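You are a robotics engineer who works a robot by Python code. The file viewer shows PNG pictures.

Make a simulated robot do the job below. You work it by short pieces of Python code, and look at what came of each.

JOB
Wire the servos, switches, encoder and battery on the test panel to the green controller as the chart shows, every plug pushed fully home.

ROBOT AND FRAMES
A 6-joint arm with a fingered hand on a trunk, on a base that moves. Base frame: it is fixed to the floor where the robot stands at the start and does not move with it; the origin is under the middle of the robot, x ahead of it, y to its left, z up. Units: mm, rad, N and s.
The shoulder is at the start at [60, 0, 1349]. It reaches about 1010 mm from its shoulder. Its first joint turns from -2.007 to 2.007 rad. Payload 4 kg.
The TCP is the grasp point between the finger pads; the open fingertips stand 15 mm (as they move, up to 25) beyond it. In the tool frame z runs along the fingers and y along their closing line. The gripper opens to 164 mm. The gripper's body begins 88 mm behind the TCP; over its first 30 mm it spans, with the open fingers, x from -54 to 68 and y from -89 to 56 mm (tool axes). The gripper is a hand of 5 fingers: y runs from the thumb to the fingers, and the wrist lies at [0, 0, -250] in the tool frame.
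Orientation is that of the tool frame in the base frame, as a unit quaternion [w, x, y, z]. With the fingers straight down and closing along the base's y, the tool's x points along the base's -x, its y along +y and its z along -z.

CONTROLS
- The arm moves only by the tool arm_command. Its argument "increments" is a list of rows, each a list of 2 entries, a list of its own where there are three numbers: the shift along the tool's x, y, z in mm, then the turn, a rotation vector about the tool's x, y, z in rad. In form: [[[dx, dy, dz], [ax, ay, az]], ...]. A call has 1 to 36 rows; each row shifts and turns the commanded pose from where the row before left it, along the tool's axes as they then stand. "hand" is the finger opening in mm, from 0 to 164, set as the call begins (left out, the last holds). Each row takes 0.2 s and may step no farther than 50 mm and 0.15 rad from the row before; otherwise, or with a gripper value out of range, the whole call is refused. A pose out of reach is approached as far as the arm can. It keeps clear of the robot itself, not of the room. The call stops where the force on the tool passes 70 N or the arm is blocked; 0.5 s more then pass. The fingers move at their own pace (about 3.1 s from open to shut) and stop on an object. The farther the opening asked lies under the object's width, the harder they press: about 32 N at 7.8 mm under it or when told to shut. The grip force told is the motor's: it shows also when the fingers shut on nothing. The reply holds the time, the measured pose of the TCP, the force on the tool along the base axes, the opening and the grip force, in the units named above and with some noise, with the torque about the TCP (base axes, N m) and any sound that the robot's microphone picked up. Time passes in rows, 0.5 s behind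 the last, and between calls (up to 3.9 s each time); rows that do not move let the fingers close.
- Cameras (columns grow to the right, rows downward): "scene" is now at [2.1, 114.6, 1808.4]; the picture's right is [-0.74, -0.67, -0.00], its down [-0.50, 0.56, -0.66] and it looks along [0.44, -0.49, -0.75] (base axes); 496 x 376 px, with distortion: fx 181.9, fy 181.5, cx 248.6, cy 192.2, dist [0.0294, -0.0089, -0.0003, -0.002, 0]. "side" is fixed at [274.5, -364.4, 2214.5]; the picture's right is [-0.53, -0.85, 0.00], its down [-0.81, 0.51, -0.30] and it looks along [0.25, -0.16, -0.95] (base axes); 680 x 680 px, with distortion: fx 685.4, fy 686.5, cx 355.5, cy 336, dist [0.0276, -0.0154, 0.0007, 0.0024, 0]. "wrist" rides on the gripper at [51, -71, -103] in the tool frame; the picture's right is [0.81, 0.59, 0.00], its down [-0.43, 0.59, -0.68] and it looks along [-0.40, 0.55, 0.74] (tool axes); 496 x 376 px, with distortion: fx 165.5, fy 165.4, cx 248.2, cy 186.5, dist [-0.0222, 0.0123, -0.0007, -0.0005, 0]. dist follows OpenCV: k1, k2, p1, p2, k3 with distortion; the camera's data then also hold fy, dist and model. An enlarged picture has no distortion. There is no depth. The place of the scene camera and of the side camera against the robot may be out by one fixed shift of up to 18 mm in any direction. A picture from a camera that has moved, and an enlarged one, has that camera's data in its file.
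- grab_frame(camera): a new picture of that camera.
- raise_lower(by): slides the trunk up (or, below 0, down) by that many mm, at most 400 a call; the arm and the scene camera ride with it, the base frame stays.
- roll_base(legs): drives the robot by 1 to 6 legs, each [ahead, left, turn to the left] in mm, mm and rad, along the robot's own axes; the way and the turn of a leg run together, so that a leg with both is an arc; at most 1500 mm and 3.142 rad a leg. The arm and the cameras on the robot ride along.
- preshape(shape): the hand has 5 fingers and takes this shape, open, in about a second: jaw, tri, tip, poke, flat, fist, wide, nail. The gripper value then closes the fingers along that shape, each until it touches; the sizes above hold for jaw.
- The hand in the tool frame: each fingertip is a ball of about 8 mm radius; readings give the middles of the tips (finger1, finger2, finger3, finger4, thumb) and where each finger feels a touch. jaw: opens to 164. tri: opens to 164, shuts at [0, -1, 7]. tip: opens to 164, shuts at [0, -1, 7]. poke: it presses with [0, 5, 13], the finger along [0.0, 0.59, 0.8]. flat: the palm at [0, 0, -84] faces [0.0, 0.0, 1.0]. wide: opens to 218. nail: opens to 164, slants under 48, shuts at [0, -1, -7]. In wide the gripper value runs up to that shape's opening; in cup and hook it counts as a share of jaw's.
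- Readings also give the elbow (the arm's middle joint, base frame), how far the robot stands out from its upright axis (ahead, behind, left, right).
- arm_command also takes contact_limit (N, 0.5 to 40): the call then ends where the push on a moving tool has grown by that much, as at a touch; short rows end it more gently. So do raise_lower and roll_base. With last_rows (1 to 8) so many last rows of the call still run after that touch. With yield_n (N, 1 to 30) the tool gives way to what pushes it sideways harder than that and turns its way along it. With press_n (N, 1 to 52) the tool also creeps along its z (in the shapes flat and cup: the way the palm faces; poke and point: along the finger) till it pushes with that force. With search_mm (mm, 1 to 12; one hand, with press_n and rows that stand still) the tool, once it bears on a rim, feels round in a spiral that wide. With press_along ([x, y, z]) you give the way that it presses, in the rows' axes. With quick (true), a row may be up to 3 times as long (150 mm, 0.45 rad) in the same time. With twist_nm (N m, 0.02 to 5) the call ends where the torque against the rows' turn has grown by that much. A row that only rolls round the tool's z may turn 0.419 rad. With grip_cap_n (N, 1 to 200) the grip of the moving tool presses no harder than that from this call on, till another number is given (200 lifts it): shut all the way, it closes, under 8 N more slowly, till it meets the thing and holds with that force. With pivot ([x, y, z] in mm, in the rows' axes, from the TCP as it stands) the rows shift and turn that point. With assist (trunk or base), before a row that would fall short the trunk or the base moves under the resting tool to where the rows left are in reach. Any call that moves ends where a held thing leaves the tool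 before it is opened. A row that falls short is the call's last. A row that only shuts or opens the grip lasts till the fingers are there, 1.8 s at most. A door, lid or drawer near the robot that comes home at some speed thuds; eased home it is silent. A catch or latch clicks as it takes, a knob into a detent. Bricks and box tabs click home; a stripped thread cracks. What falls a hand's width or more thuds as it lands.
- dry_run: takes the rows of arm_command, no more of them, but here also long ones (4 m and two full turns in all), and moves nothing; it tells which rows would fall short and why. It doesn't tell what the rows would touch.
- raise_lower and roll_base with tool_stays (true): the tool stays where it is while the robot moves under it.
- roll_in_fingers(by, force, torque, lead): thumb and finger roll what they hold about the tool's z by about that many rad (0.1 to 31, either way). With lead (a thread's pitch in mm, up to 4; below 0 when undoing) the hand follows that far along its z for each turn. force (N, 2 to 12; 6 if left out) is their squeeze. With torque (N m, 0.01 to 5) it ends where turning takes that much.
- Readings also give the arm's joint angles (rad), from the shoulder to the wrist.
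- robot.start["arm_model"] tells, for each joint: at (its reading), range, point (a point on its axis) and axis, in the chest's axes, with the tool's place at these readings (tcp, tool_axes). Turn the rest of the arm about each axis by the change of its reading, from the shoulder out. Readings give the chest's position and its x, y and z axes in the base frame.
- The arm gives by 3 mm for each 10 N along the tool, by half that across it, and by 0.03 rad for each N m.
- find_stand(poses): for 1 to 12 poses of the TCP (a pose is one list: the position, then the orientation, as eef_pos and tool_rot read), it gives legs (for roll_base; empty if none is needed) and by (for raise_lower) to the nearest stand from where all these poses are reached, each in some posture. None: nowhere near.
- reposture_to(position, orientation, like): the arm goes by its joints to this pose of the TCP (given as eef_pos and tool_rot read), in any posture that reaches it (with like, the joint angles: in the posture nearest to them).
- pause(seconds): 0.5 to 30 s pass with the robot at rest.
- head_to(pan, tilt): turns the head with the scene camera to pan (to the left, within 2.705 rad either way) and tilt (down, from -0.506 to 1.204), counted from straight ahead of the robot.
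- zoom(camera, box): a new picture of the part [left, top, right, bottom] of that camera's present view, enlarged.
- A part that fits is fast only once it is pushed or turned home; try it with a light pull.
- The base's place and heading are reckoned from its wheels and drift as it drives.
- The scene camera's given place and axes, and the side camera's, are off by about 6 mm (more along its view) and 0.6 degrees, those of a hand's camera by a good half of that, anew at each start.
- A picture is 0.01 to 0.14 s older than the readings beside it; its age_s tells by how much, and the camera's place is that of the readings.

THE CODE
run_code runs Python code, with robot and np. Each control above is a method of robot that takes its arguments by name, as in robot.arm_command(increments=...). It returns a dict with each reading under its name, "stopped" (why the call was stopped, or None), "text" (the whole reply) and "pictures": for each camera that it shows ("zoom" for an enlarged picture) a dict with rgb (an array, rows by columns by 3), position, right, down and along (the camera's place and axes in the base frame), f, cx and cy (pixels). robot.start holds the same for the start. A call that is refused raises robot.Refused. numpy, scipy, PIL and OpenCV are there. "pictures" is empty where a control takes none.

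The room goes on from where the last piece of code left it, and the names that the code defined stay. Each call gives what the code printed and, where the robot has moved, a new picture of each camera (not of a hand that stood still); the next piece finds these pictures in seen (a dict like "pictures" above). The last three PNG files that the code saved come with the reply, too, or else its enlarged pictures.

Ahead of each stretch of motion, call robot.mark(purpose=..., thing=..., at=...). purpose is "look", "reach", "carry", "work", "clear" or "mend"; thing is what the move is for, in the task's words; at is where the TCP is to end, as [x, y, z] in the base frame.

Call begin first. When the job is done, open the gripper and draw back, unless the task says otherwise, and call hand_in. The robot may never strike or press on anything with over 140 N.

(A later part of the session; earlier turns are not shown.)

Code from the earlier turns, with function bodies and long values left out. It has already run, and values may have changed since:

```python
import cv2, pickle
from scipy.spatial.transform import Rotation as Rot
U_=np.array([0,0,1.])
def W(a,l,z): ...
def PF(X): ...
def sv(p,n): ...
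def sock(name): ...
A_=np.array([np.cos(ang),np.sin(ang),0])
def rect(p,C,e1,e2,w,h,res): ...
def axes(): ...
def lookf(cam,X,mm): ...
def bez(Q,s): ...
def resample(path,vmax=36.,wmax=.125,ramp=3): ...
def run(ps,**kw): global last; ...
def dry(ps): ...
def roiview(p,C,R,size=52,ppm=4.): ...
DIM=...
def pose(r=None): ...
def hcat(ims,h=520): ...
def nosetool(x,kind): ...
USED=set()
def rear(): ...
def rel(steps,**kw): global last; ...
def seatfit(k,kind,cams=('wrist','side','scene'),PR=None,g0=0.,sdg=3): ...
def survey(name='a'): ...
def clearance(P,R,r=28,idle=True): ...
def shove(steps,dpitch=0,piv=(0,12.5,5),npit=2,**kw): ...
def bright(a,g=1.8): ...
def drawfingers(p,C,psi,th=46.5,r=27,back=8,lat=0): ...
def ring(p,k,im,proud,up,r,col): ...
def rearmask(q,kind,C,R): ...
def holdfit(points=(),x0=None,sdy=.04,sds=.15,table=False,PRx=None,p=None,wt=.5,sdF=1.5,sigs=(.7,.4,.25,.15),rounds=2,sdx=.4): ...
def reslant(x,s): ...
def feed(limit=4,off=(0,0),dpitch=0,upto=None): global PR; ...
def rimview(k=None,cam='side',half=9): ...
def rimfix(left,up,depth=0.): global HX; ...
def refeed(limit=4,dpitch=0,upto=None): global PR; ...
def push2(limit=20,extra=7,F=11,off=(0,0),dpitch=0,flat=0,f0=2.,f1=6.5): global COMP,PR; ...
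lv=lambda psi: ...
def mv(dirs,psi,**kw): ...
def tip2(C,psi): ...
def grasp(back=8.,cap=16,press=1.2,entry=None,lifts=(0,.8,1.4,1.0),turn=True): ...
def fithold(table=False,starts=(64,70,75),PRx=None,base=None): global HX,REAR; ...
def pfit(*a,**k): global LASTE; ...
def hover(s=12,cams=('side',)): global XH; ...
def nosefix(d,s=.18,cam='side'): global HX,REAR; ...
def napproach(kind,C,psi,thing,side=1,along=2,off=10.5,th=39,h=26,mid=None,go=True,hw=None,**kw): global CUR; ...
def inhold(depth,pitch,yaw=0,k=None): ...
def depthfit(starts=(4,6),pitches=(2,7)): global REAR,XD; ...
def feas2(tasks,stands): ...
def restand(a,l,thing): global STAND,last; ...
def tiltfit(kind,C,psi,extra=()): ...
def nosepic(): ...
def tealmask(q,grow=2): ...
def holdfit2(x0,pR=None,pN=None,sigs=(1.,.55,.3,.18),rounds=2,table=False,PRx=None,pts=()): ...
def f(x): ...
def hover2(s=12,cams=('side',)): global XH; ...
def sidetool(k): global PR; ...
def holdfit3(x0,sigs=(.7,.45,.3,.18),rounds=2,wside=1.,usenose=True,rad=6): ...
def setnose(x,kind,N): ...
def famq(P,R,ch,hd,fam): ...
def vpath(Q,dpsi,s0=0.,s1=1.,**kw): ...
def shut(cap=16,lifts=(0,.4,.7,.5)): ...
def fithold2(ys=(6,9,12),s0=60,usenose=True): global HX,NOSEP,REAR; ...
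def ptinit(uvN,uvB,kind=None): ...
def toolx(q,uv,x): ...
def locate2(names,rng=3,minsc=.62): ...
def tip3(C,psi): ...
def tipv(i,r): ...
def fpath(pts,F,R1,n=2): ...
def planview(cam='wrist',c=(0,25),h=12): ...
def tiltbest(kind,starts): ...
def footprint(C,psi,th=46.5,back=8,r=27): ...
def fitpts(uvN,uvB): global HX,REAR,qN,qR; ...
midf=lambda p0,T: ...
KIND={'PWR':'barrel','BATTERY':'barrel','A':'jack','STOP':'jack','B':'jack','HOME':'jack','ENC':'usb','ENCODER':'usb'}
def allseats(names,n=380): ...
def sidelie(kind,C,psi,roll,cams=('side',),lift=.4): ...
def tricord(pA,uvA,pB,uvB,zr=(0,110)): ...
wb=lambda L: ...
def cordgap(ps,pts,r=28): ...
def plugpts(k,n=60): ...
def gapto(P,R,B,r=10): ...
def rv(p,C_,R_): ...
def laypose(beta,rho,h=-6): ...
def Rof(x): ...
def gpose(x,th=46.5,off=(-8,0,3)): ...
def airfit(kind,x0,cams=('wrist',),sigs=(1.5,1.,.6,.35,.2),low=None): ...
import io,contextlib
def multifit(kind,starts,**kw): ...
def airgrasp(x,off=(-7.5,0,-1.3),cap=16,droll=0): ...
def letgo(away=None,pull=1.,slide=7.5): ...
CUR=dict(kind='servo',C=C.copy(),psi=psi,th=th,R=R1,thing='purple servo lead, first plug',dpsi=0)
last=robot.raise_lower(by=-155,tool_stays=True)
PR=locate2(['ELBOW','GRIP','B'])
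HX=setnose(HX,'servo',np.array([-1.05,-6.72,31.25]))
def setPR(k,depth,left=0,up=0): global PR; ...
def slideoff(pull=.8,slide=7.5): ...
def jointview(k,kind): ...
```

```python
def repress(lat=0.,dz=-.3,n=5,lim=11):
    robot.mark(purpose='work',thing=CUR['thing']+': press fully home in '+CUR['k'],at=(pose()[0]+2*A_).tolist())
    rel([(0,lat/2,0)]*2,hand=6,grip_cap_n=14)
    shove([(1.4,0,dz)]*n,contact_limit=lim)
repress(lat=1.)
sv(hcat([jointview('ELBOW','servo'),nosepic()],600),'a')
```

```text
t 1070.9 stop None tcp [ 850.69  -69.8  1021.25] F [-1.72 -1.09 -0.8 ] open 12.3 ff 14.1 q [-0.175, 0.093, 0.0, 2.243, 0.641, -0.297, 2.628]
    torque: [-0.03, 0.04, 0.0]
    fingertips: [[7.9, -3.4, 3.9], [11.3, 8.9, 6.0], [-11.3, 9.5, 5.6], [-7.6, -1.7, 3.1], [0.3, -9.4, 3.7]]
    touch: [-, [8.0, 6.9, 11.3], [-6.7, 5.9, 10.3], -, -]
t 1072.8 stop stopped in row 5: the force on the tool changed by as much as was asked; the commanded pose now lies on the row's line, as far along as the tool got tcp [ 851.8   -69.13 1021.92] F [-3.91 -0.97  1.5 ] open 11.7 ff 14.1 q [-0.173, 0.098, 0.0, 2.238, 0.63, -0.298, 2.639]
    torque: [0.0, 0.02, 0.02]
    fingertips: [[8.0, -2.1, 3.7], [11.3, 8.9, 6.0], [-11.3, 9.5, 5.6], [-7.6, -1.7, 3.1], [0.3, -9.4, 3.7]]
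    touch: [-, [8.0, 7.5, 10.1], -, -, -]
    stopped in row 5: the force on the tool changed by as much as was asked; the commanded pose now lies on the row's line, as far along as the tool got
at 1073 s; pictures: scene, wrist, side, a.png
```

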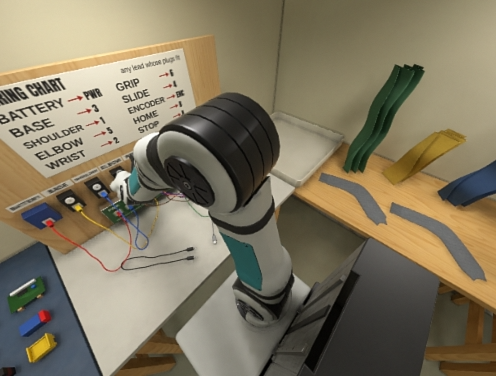

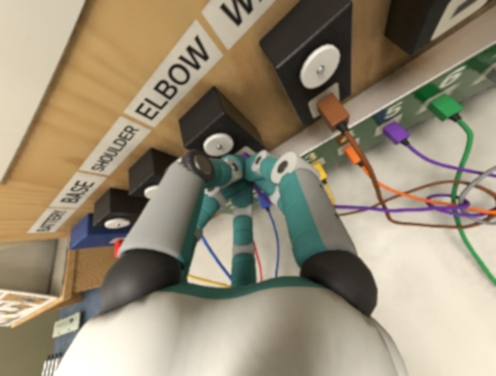

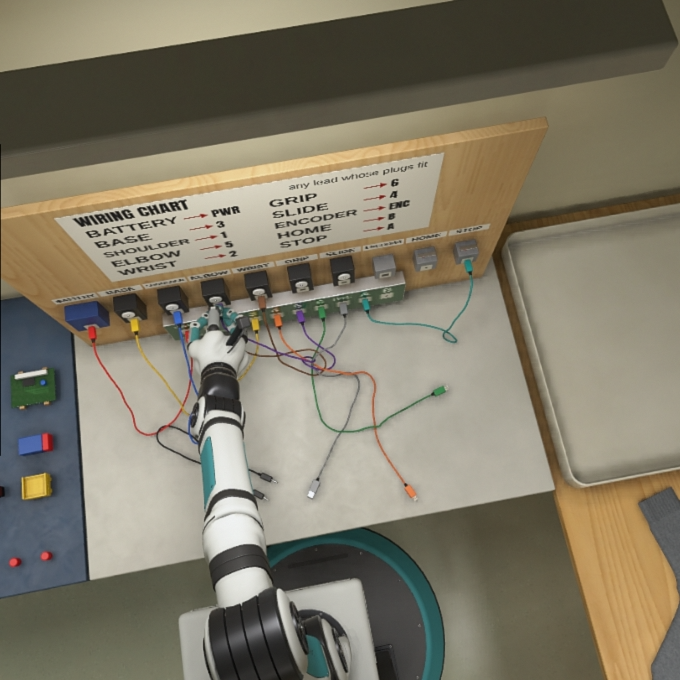

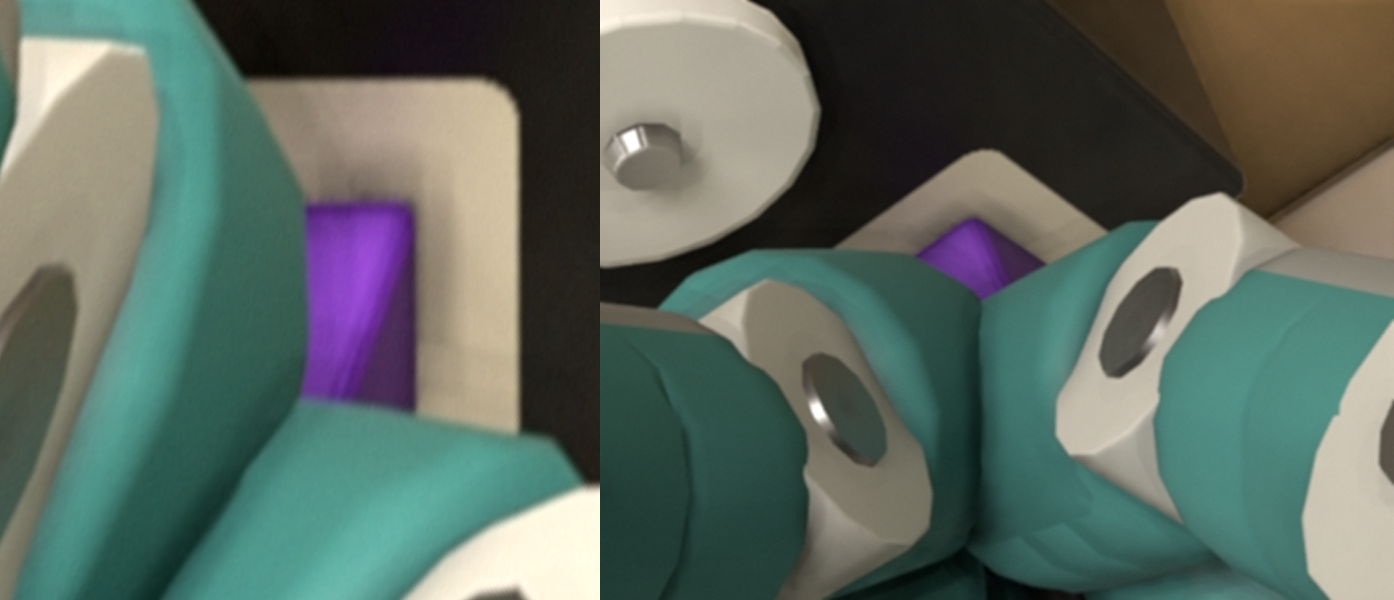

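```python
def leave(n=11):
    robot.mark(purpose='clear',thing=CUR['thing'],at=(pose()[0]-85*A_+80*U_).tolist())
    rel([(-1,0,0),(-1,0,0),(-1.5,0,0),(-3,0,0),(-5,0,0),(-8,0,3),(-14,0,12),(-18,0,20),(-18,0,22),(-12,0,16),(-5,0,7)][:n],hand=38,grip_cap_n=16)
PE_=pose();leave()
def allseats(names,n=380):
    ims=[]
    for k in names:
        kind=KIND.get(k,'servo')
        with contextlib.redirect_stdout(io.StringIO()): x,im=seatfit(k,kind,('side',),None,g0=.3)
        top=x[0]+DIM[kind][2]/2*x[2]-.45*x[4];print(k,'gap',round(x[0],2),'top edge',round(top,2),'pitch, yaw',np.degrees(x[[2,1]]).round(1),round(LASTE,2))
        p=lookf('side',sock(k)-6*A_,12);q=roiview(p,sock(k)-5*A_,np.eye(3),size=16,ppm=12)
        i=cv2.resize(bright(q['rgb'],1.25),(n,n),interpolation=cv2.INTER_CUBIC);cv2.putText(i,f'{k} {x[0]:.2f} top {top:.2f}',(5,22),0,.65,(255,255,0),2);ims.append(i)
    while len(ims)%5: ims.append(ims[0]*0)
    return np.vstack([np.hstack(ims[i:i+5]) for i in range(0,len(ims),5)])
sv(allseats(['BATTERY','BASE','SHOULDER','ELBOW','WRIST','4','5','6','ENC','A']),'a')
FD=survey('b')
```

```text
t 1075.5 stop None tcp [ 765.86  -69.3  1100.95] F [-0.14  0.37  0.7 ] open 37.2 ff 0.1 q [-0.223, -0.276, 0.0, 2.388, 1.506, -0.216, 1.768]
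    torque: [0.0, 0.01, 0.0]
    fingertips: [[24.7, -8.0, 6.0], [15.2, 22.6, 7.0], [-15.7, 22.0, 5.4], [-26.0, -8.4, 6.4], [0.1, -26.9, 6.8]]
BATTERY gap -0.07 top edge 0.36 pitch, yaw [4.9 1.9] 0.26
BASE gap 0.35 top edge 0.85 pitch, yaw [5.6 0.8] 0.19
SHOULDER gap 0.56 top edge 1.03 pitch, yaw [4.6 2. ] 0.18
ELBOW gap -0.06 top edge 0.21 pitch, yaw [3.6 1.2] 0.17
WRIST gap -0.2 top edge 0.05 pitch, yaw [3.5 0.6] 0.18
4 gap 0.32 top edge 0.76 pitch, yaw [4.5 1.6] 0.21
5 gap 0.4 top edge 0.61 pitch, yaw [2.8 4.7] 0.17
6 gap -0.11 top edge -0.01 pitch, yaw [ 1.1 -0.3] 0.16
ENC gap 0.76 top edge 0.29 pitch, yaw [-3.8 -2.6] 0.11
A gap 0.12 top edge 0.18 pitch, yaw [0.6 1. ] 0.22
0 red [893.  32.] 5
1 blk [876. -37.] -62
2 blk [ 876. -126.] 128
3 blk [ 877. -150.] -131
4 blk [570. -91.] -109
5 teal [ 895. -356.] 0
6 blue [939.  50.] 4
7 brown [ 940. -133.] 0
8 grey [ 810. -212.] 81
9 grey [742.  39.] 36
10 green [ 895. -258.] 0
11 green [ 679. -470.] -77
12 purp [939. -42.] 2
13 purp [ 894. -211.] 5
14 org [ 491. -368.] -154
at 1075 s; pictures: scene, wrist, side, a.png, b.png
```

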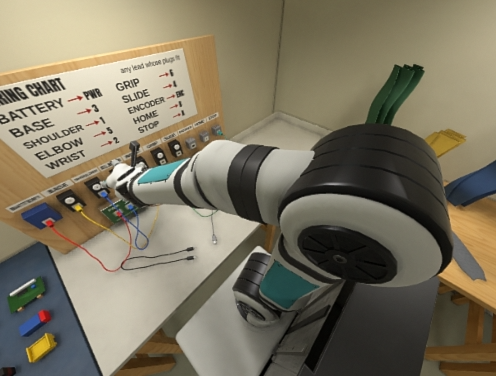

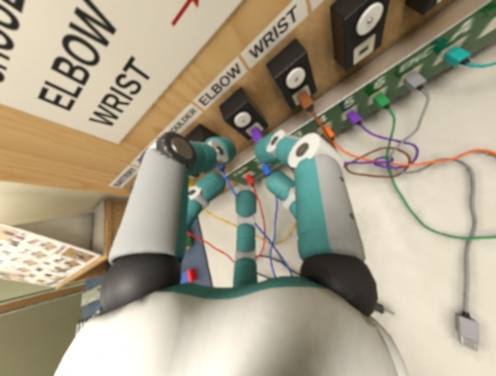

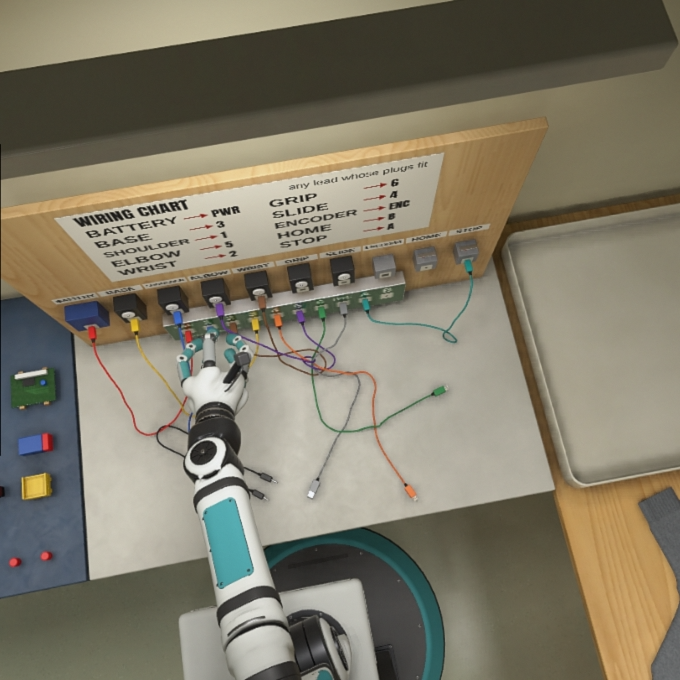

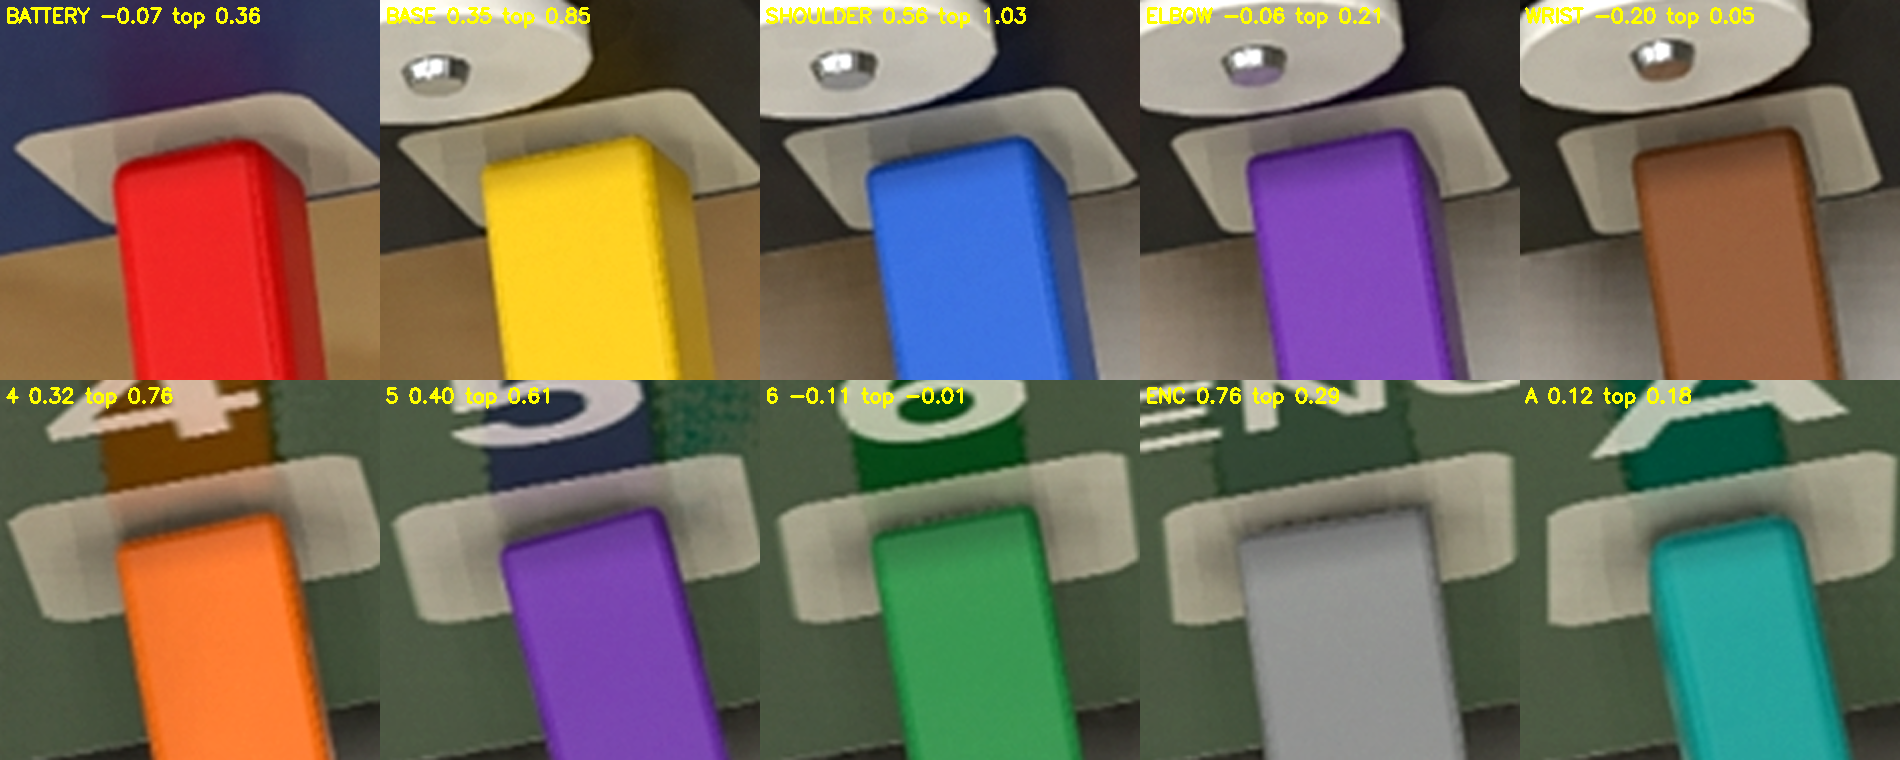

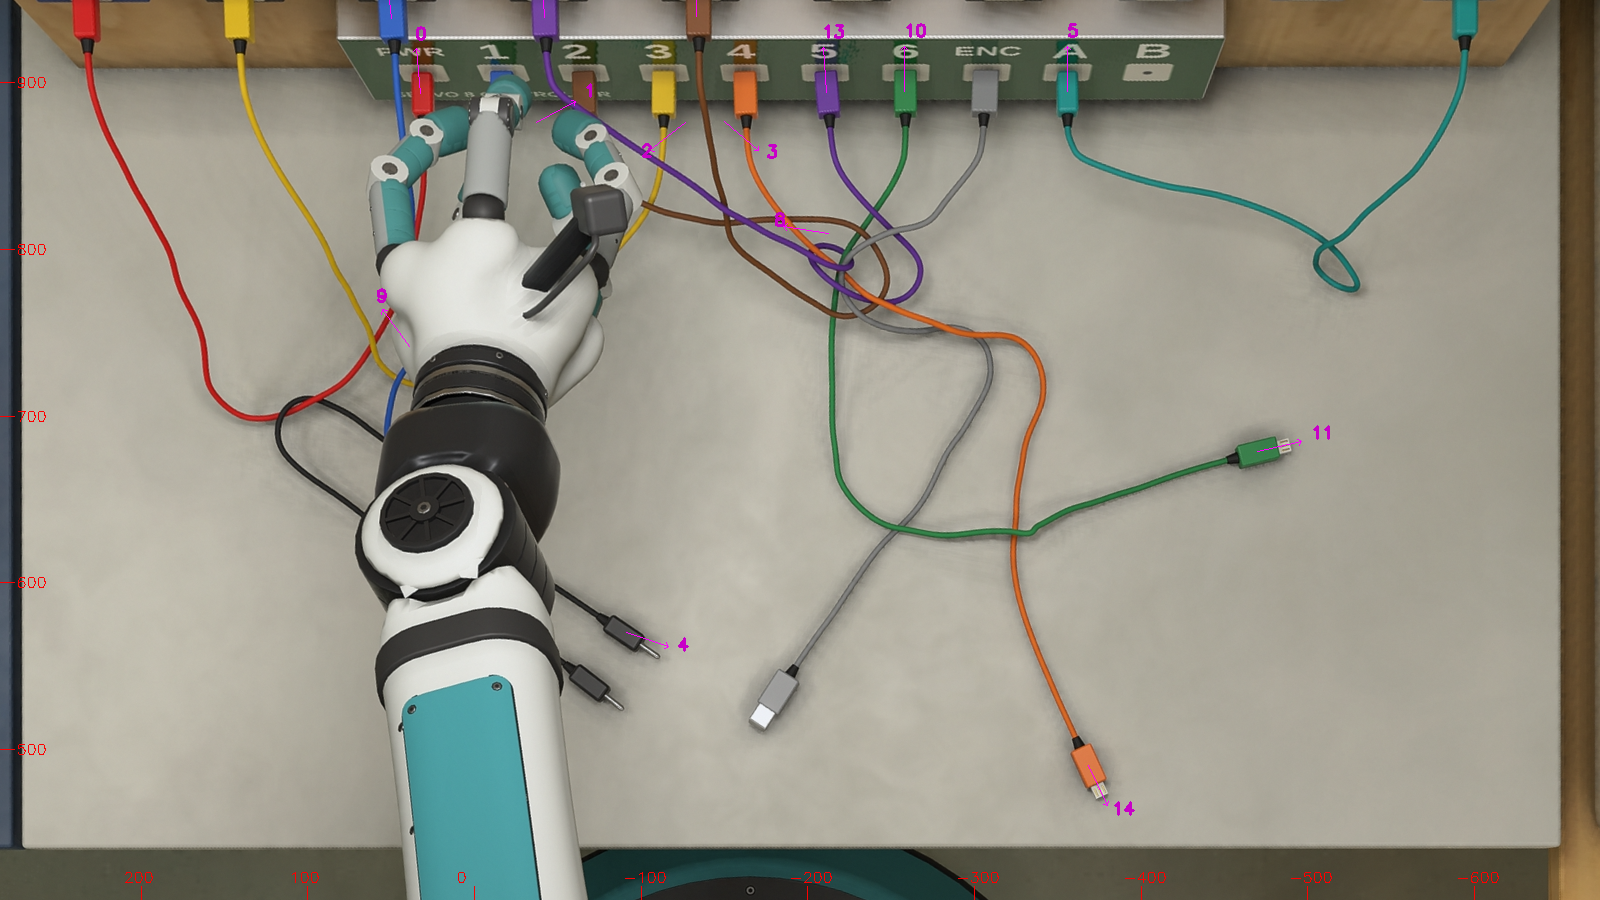

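```python
print(PF(pose()[0]),PF(PE_[0]))
for k in ['BATTERY','BASE','SHOULDER','ELBOW','WRIST']: print(k,PF(sock(k)))
sv(allseats(['BATTERY','BASE','SHOULDER','ELBOW','WRIST']),'a')
p=robot.grab_frame(camera='side')['pictures']['side'];sv(cv2.resize(p['rgb'],None,fx=1.6,fy=1.6,interpolation=cv2.INTER_CUBIC),'b')
p=robot.grab_frame(camera='wrist')['pictures']['wrist'];sv(cv2.resize(p['rgb'],None,fx=2,fy=2,interpolation=cv2.INTER_CUBIC),'c')
```

```text
[ 765.86  -69.3  1100.95] [ 851.8   -69.13 1021.92]
BATTERY [ 880.8   170.89 1010.44]
BASE [ 880.91   90.89 1010.44]
SHOULDER [ 881.01   10.88 1010.44]
ELBOW [ 881.12  -69.13 1010.44]
WRIST [ 881.23 -149.13 1010.44]
BATTERY gap -0.1 top edge 0.36 pitch, yaw [4.9 1.9] 0.26
BASE gap 0.43 top edge 0.86 pitch, yaw [5.3 0.9] 0.2
SHOULDER gap 0.5 top edge 1.01 pitch, yaw [5.3 1.9] 0.18
ELBOW gap -0.12 top edge 0.2 pitch, yaw [3.8 1.2] 0.17
WRIST gap -0.26 top edge 0.02 pitch, yaw [3.2 0.6] 0.18
at 1075 s; pictures: a.png, b.png, c.png
```

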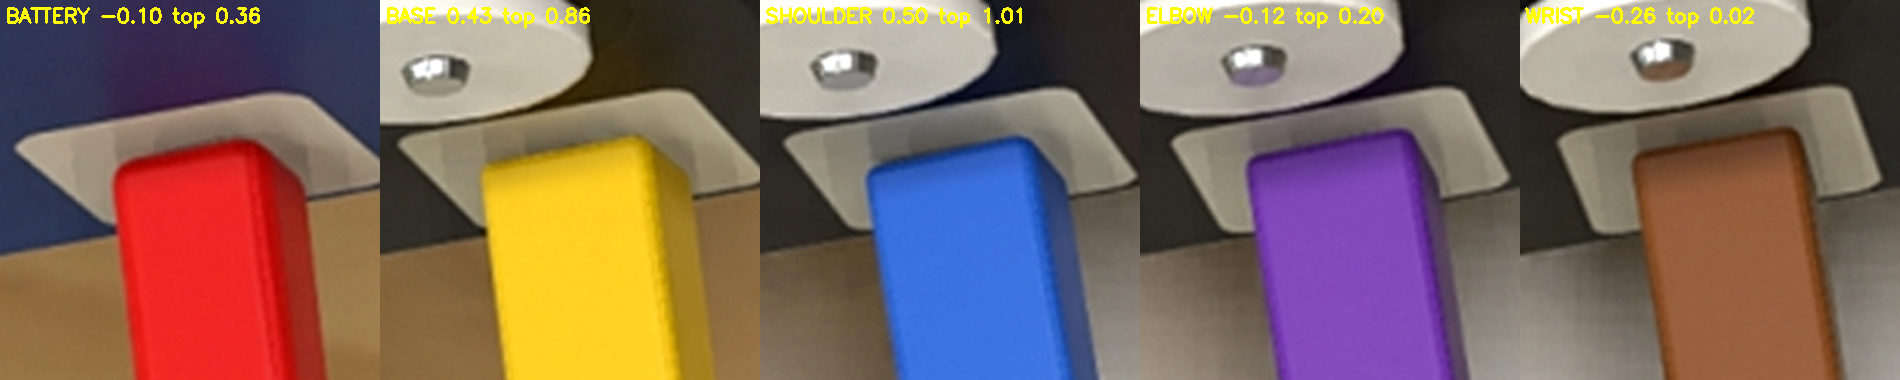

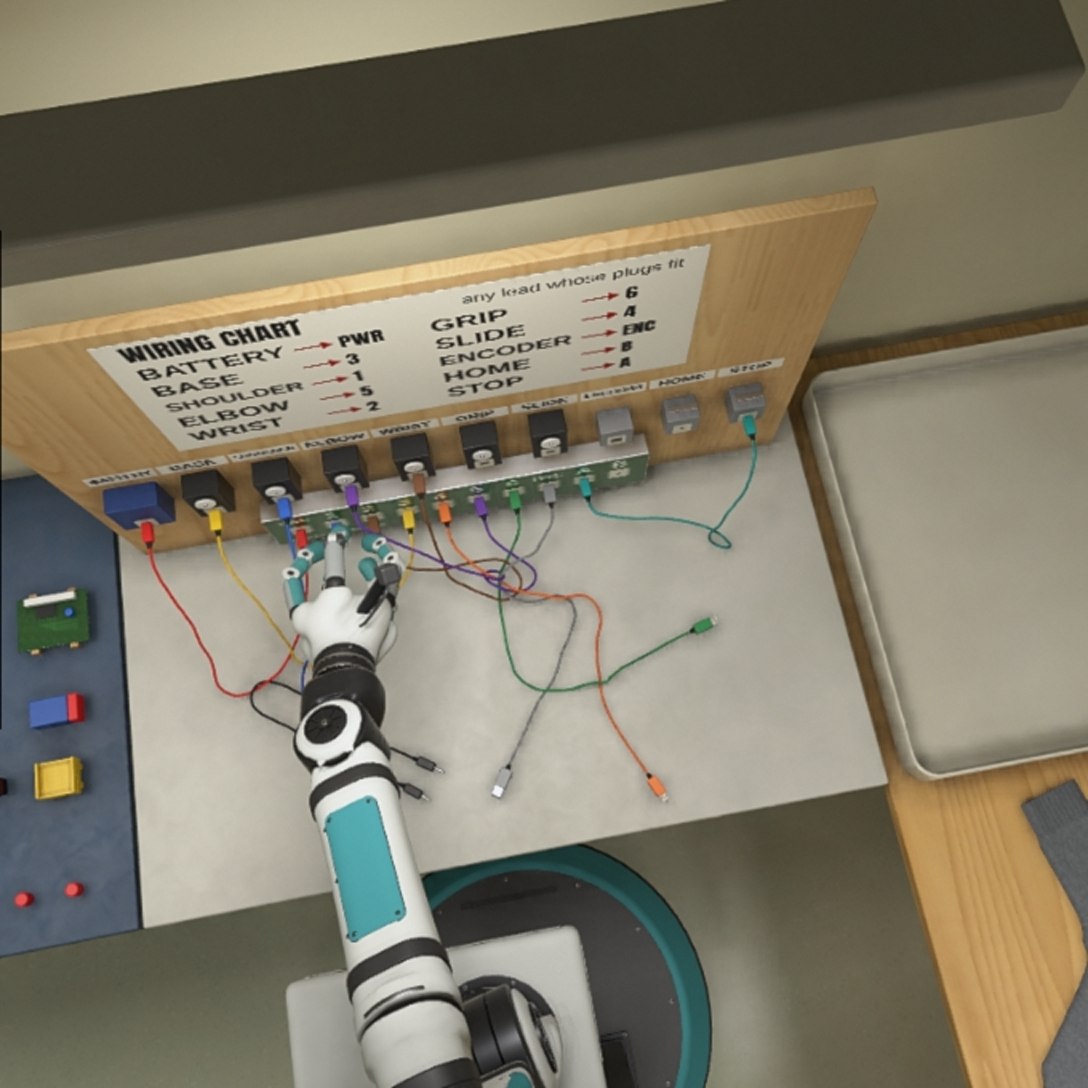

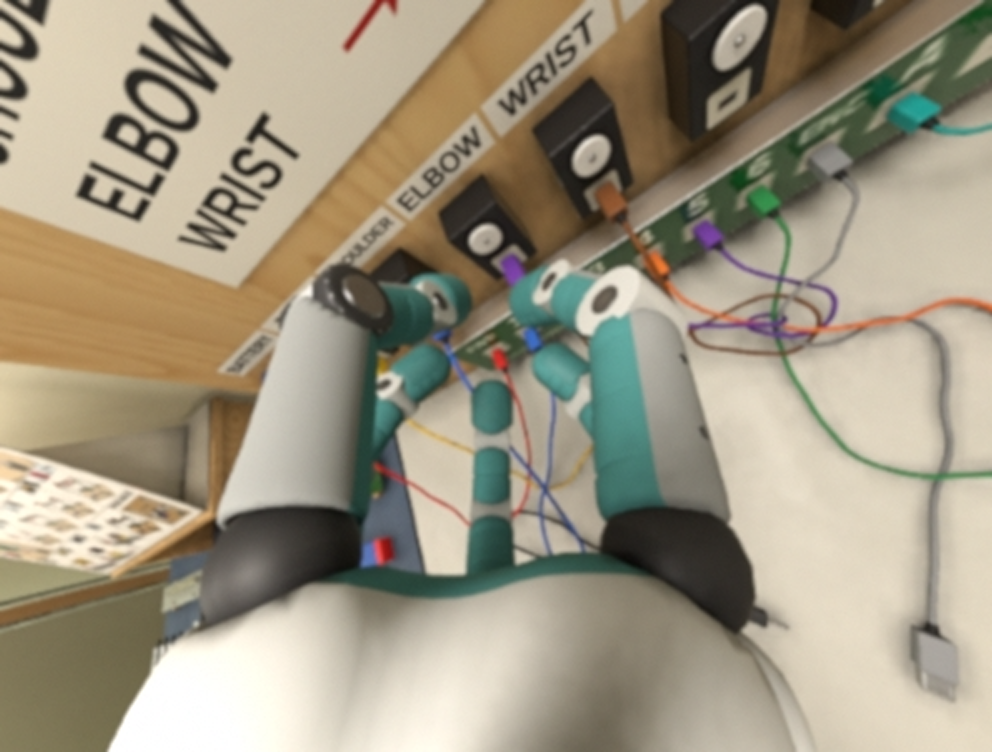

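```python
def rearpath(k,mid,a_end=851.6,stop=0,vmax=26):
    P0,R0=pose();S=PF(sock(k));R1=PE_[1]
    T=W(a_end-stop,S[1],S[2]+11.5)
    Q=[P0]+[W(*m) for m in mid]+[T]
    w=Rot.from_matrix(R1@R0.T).as_rotvec()
    path=[(bez(Q,s),Rot.from_rotvec(w*min(1,s/.7)).as_matrix()@R0) for s in np.linspace(0,1,81)]
    ps=resample(path,vmax=vmax,ramp=4)
    for P,R in ps: print(PF(P).round(1),np.round(clearance(P,R,14,False),1))
    return ps
ps=rearpath('SHOULDER',[(775,-15,1090),(795,11,1060),(815,10.9,1024)],stop=5)
dry(ps)
print(last['fingertips'],last['gripper'] if 'gripper' in last else last.keys())
```

```text
[ 766.5  -65.7 1100.2] [250.2 100.8]
[ 768.4  -56.2 1097.7] [247.7  98. ]
[ 772.4  -41.4 1092.4] [242.4  92.3]
[ 779.7  -22.9 1082. ] [232.1  81. ]
[ 790.4   -6.4 1066.8] [216.8  61.5]
[ 804.1    4.6 1049.1] [199.1  41.1]
[ 819.6    9.5 1033.6] [183.7  20.4]
[ 833.3   10.8 1025.2] [175.2   5.6]
[ 842.9   10.9 1022.4] [172.4  -1.5]
[ 846.6   10.9 1021.9] [172.   -5.1]
every row is in reach
[[24.7, -8.0, 6.0], [15.2, 22.6, 7.0], [-15.7, 22.0, 5.4], [-26.0, -8.4, 6.4], [0.1, -26.9, 6.8]] dict_keys(['stopped', 'text', 'clock', 'eef_pos', 'tool_rot', 'ft_force', 'torque', 'opening', 'finger_force', 'shape', 'fingertips', 'joint angles', 'elbow', "joints allow a turn about the tool's z of", 'trunk travel left (down, up)', 'robot x, y, heading', 'stands out', 'chest position', 'chest axes', 'head pan, tilt', 'pictures', '_pose'])
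at 1075 s; pictures: scene, wrist, side
```

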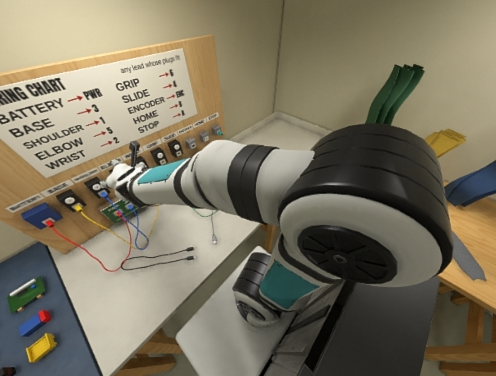

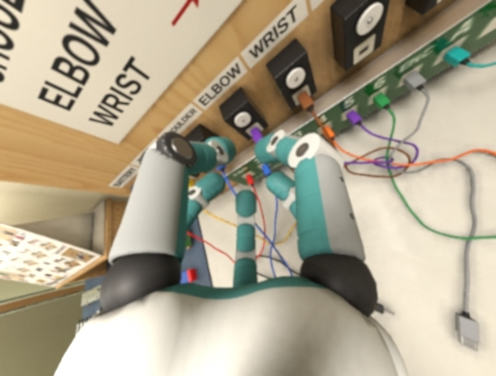

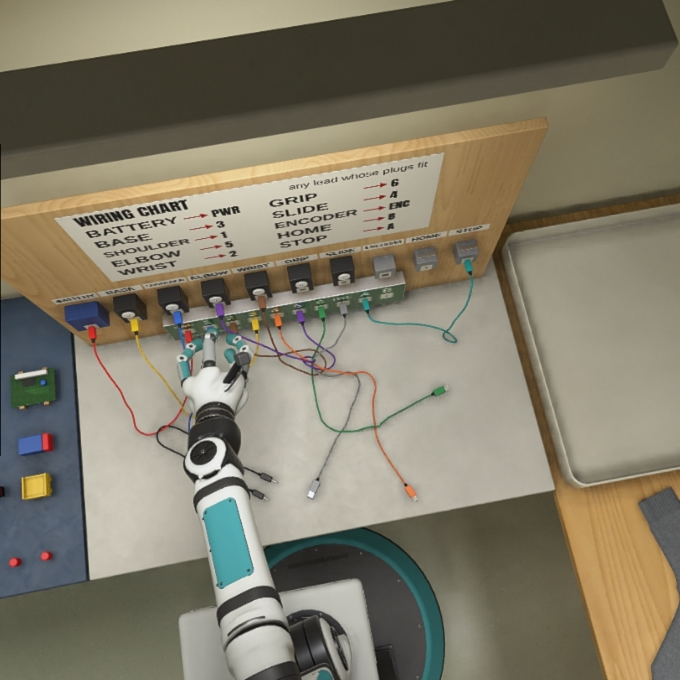

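```python
CUR['k']='SHOULDER';CUR['thing']='blue servo lead'
robot.mark(purpose='reach',thing='blue servo lead plug in SHOULDER',at=W(851.6,10.9,1021.9).tolist())
ps=rearpath('SHOULDER',[(775,-15,1090),(795,11,1062),(818,10.9,1026)],stop=1.5)
run(ps,hand=30)
print(PF(pose()[0]))
S=sock('SHOULDER')
sv(hcat([bright(lookf('wrist',S-18*A_,32)['rgb'],1.2),bright(lookf('side',S-18*A_,35)['rgb'],1.2)],700),'a')
```

```text
[ 766.5  -65.6 1100.2] [250.2 100.8]
[ 768.5  -56.  1097.7] [247.7  98. ]
[ 772.6  -41.  1092.4] [242.4  92.3]
[ 780.2  -22.2 1082.2] [232.2  80.5]
[ 791.7   -5.6 1067. ] [217.   60.5]
[ 806.5    5.  1049.4] [199.5  39.1]
[ 822.8    9.7 1034.3] [184.3  18.5]
[ 836.8   10.8 1025.8] [175.8   4.3]
[ 846.4   10.9 1022.6] [172.6  -4.9]
[ 850.1   10.9 1021.9] [172.   -6.9]
t 1077.8 stop None tcp [ 850.23   11.74 1022.16] F [-1.31 -1.04 -0.2 ] open 30.6 ff 0.2 q [-0.368, 0.143, 0.0, 2.176, 1.061, -0.394, 2.327]
    torque: [-0.02, 0.01, -0.02]
    fingertips: [[20.6, -7.5, 5.8], [13.0, 19.4, 7.0], [-13.8, 19.3, 6.0], [-21.6, -7.2, 5.7], [0.1, -23.4, 6.3]]
[ 850.23   11.74 1022.16]
at 1078 s; pictures: scene, wrist, side, a.png
```

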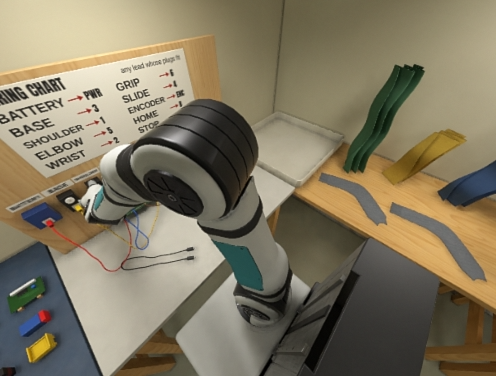

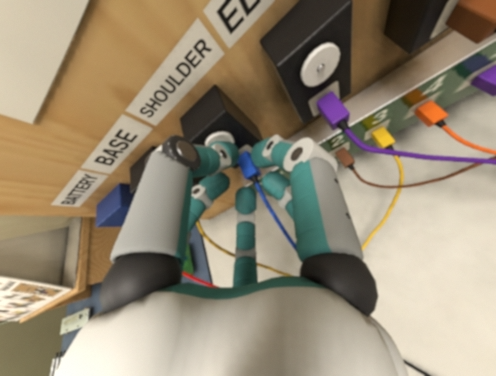

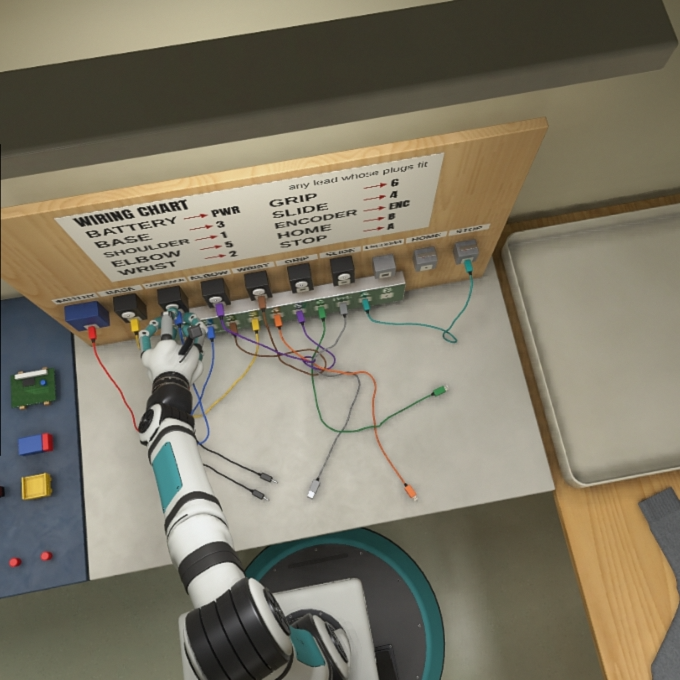

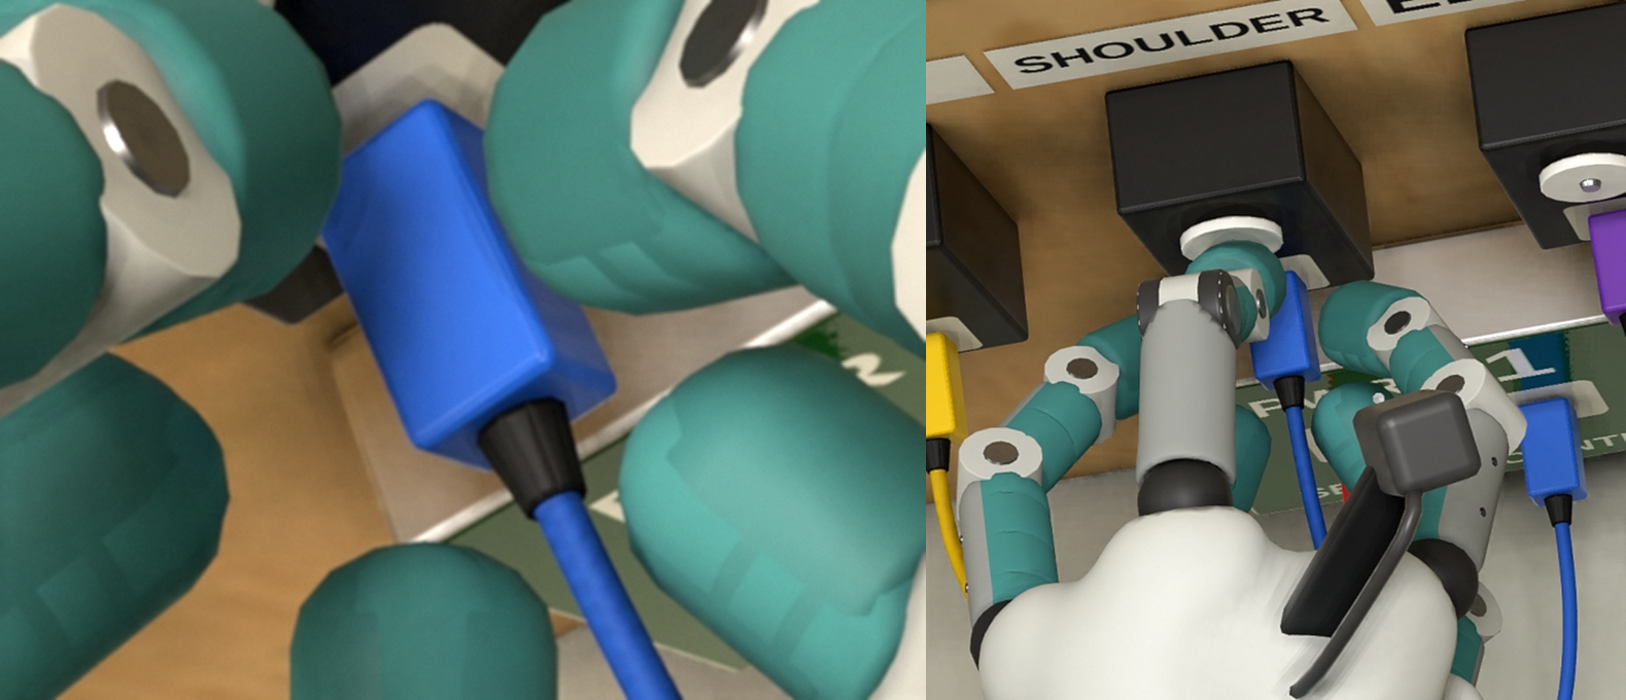

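```python
j0=jointview('SHOULDER','servo')
repress(lat=-0.9,n=6)
print(PF(pose()[0]),last['text'][:400])
j1=jointview('SHOULDER','servo')
sv(hcat([j0,j1,bright(lookf('wrist',S-18*A_,32)['rgb'],1.2)],560),'a')
```

```text
t 1083.2 stop None tcp [ 848.93   11.59 1022.59] F [-4.62 -1.35 -1.1 ] open 13.3 ff 13.5 q [-0.368, 0.143, 0.0, 2.178, 1.061, -0.394, 2.323]
    torque: [0.0, 0.0, -0.01]
    fingertips: [[9.0, -2.7, 3.4], [8.6, 9.7, 5.9], [-8.7, 9.4, 5.7], [-9.1, -2.1, 2.6], [-0.1, -9.4, 4.2]]
    touch: [[5.0, -1.6, 5.7], [7.1, 7.8, 12.9], [-6.9, 8.8, 12.5], -, -]
t 1085.5 stop stopped in row 6: the force on the tool changed by as much as was asked; the commanded pose now lies on the row's line, as far along as the tool got tcp [ 849.55   10.53 1023.25] F [-5.68  0.28 -1.4 ] open 13.2 ff 14.3 q [-0.367, 0.145, 0.0, 2.176, 1.054, -0.393, 2.33]
    torque: [-0.02, 0.06, 0.05]
    fingertips: [[9.0, -2.7, 3.4], [8.6, 9.7, 5.9], [-9.0, 10.8, 6.1], [-9.1, -2.1, 2.6], [-0.5, -9.8, 3.1]]
    touch: [[6.1, -1.5, 7.5], [7.5, 7.7, 10.7], [-5.7, 8.7, 11.8], -, -]
    stopped in row 6: the force on the tool changed by as much as was asked; the commanded pose now lies on the row's line, as far along as the tool got
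[ 849.55   10.53 1023.25] clock: 1085.5
eef_pos: [797.3, -295.4, 1023.7]
tool_rot: [0.28, -0.477, 0.72, -0.419]
ft_force: [-5.2, 2.3, -1.4]
torque: [-0.02, 0.06, 0.05]
opening: 13.2
finger_force: 14.3
shape: jaw
fingertips: [[9.0, -2.7, 3.4], [8.6, 9.7, 5.9], [-9.0, 10.8, 6.1], [-9.1, -2.1, 2.6], [-0.5, -9.8, 3.1]]
touch: [[6.1, -1.5, 7.5], [7.5, 7.7, 10.7], [-5.7, 8.7, 11.8], -, -]
joint angles: [-0.367, 0.145, 0.0, 2.176
at 1088 s; pictures: scene, wrist, side, a.png
```

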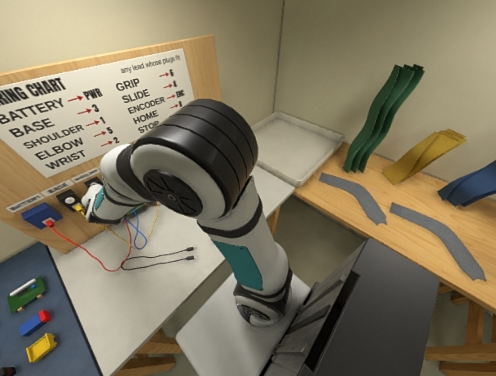

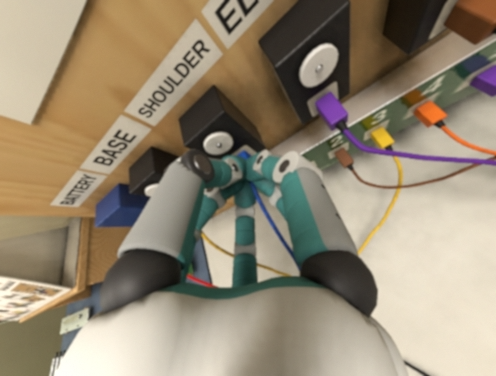

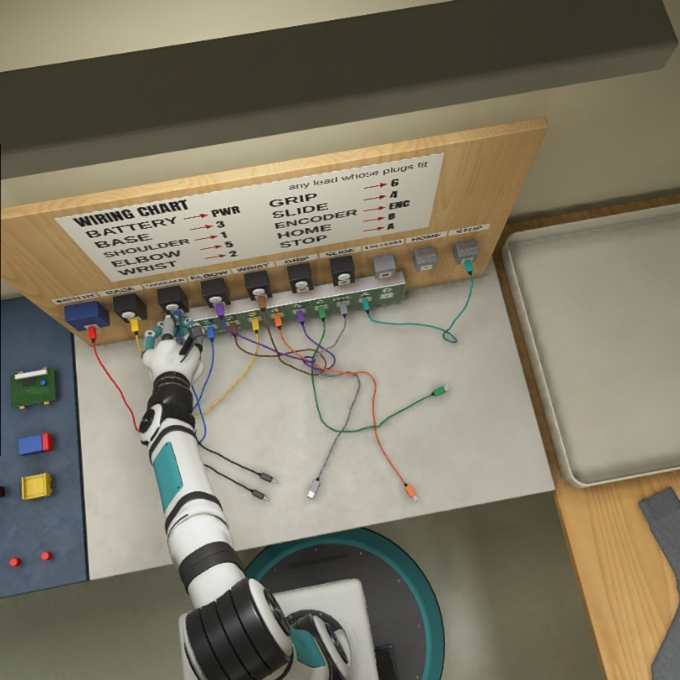

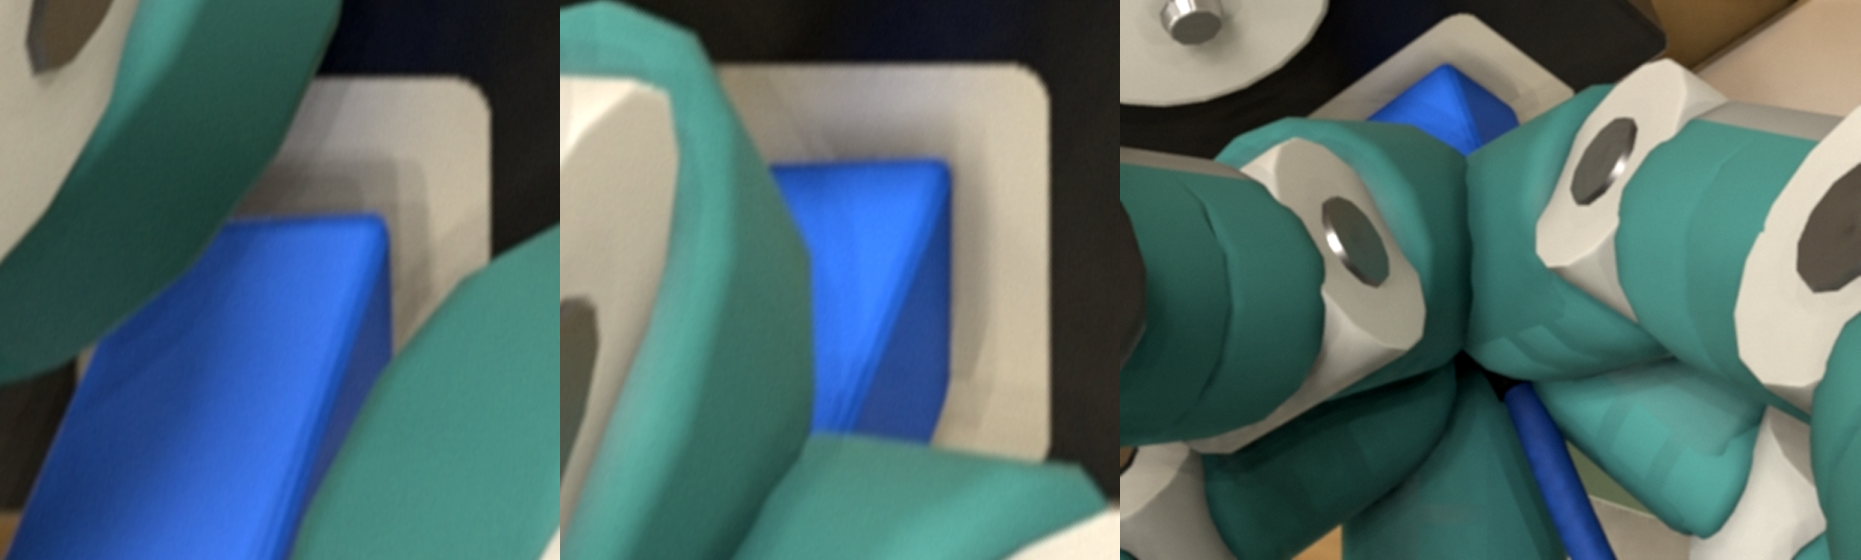

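```python
robot.mark(purpose='clear',thing='blue servo lead',at=W(813,16,1052).tolist())
rel([(-1,0,0),(-1,0,0),(-1.5,0,0),(-3,0,0),(-5,0,0),(-8,0,3),(-10,0,10),(-7,2,12),(-2,4,6)],hand=30,grip_cap_n=16)
print(PF(pose()[0]))
CUR['k']='BASE';CUR['thing']='yellow servo lead'
ps=rearpath('BASE',[(806,45,1066),(800,90,1064),(818,90.9,1026)],stop=1.5)
if dry(ps):
    robot.mark(purpose='reach',thing='yellow servo lead plug in BASE',at=W(851.6,90.9,1021.9).tolist())
    run(ps,hand=30)
print(PF(pose()[0]))
S=sock('BASE')
sv(hcat([bright(lookf('wrist',S-18*A_,32)['rgb'],1.2),bright(lookf('side',S-18*A_,35)['rgb'],1.2)],700),'a')
```

```text
t 1090.5 stop None tcp [ 813.28   16.58 1052.57] F [-0.11  0.28  0.  ] open 30.1 ff 0.0 q [-0.415, 0.007, 0.0, 2.25, 1.262, -0.401, 2.14]
    torque: [-0.01, -0.01, -0.01]
    fingertips: [[22.1, -6.2, 6.1], [14.2, 18.3, 5.7], [-13.7, 18.6, 5.5], [-22.4, -7.1, 6.3], [-0.5, -23.0, 6.0]]
[ 813.28   16.58 1052.57]
[ 812.5   19.6 1053.9] [203.9  36.3]
[ 810.7   28.  1056.7] [206.8  39.5]
[ 808.4   42.2 1059.1] [209.2  45.2]
[ 807.6   62.3 1057.2] [207.2  43.6]
[ 813.3   80.8 1046.4] [196.4  31.5]
[ 825.9   88.9 1032.9] [183.   15.2]
[ 838.2   90.7 1025.3] [175.3   3. ]
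[ 846.8   90.9 1022.5] [172.5  -5.3]
[ 850.1   90.9 1021.9] [172.   -6.9]
every row is in reach
t 1092.6 stop None tcp [ 850.84   90.2  1022.25] F [-0.27 -0.96  0.  ] open 30.2 ff 0.1 q [-0.534, 0.227, 0.0, 2.068, 1.318, -0.499, 2.164]
    torque: [0.02, -0.02, 0.01]
    fingertips: [[22.1, -6.2, 6.1], [14.2, 18.3, 5.7], [-13.7, 18.6, 5.5], [-22.4, -7.1, 6.3], [-0.6, -22.8, 5.9]]
    touch: [-, -, -, -, [-3.9, -23.9, 16.0]]
[ 850.84   90.2  1022.25]
at 1093 s; pictures: scene, wrist, side, a.png
```

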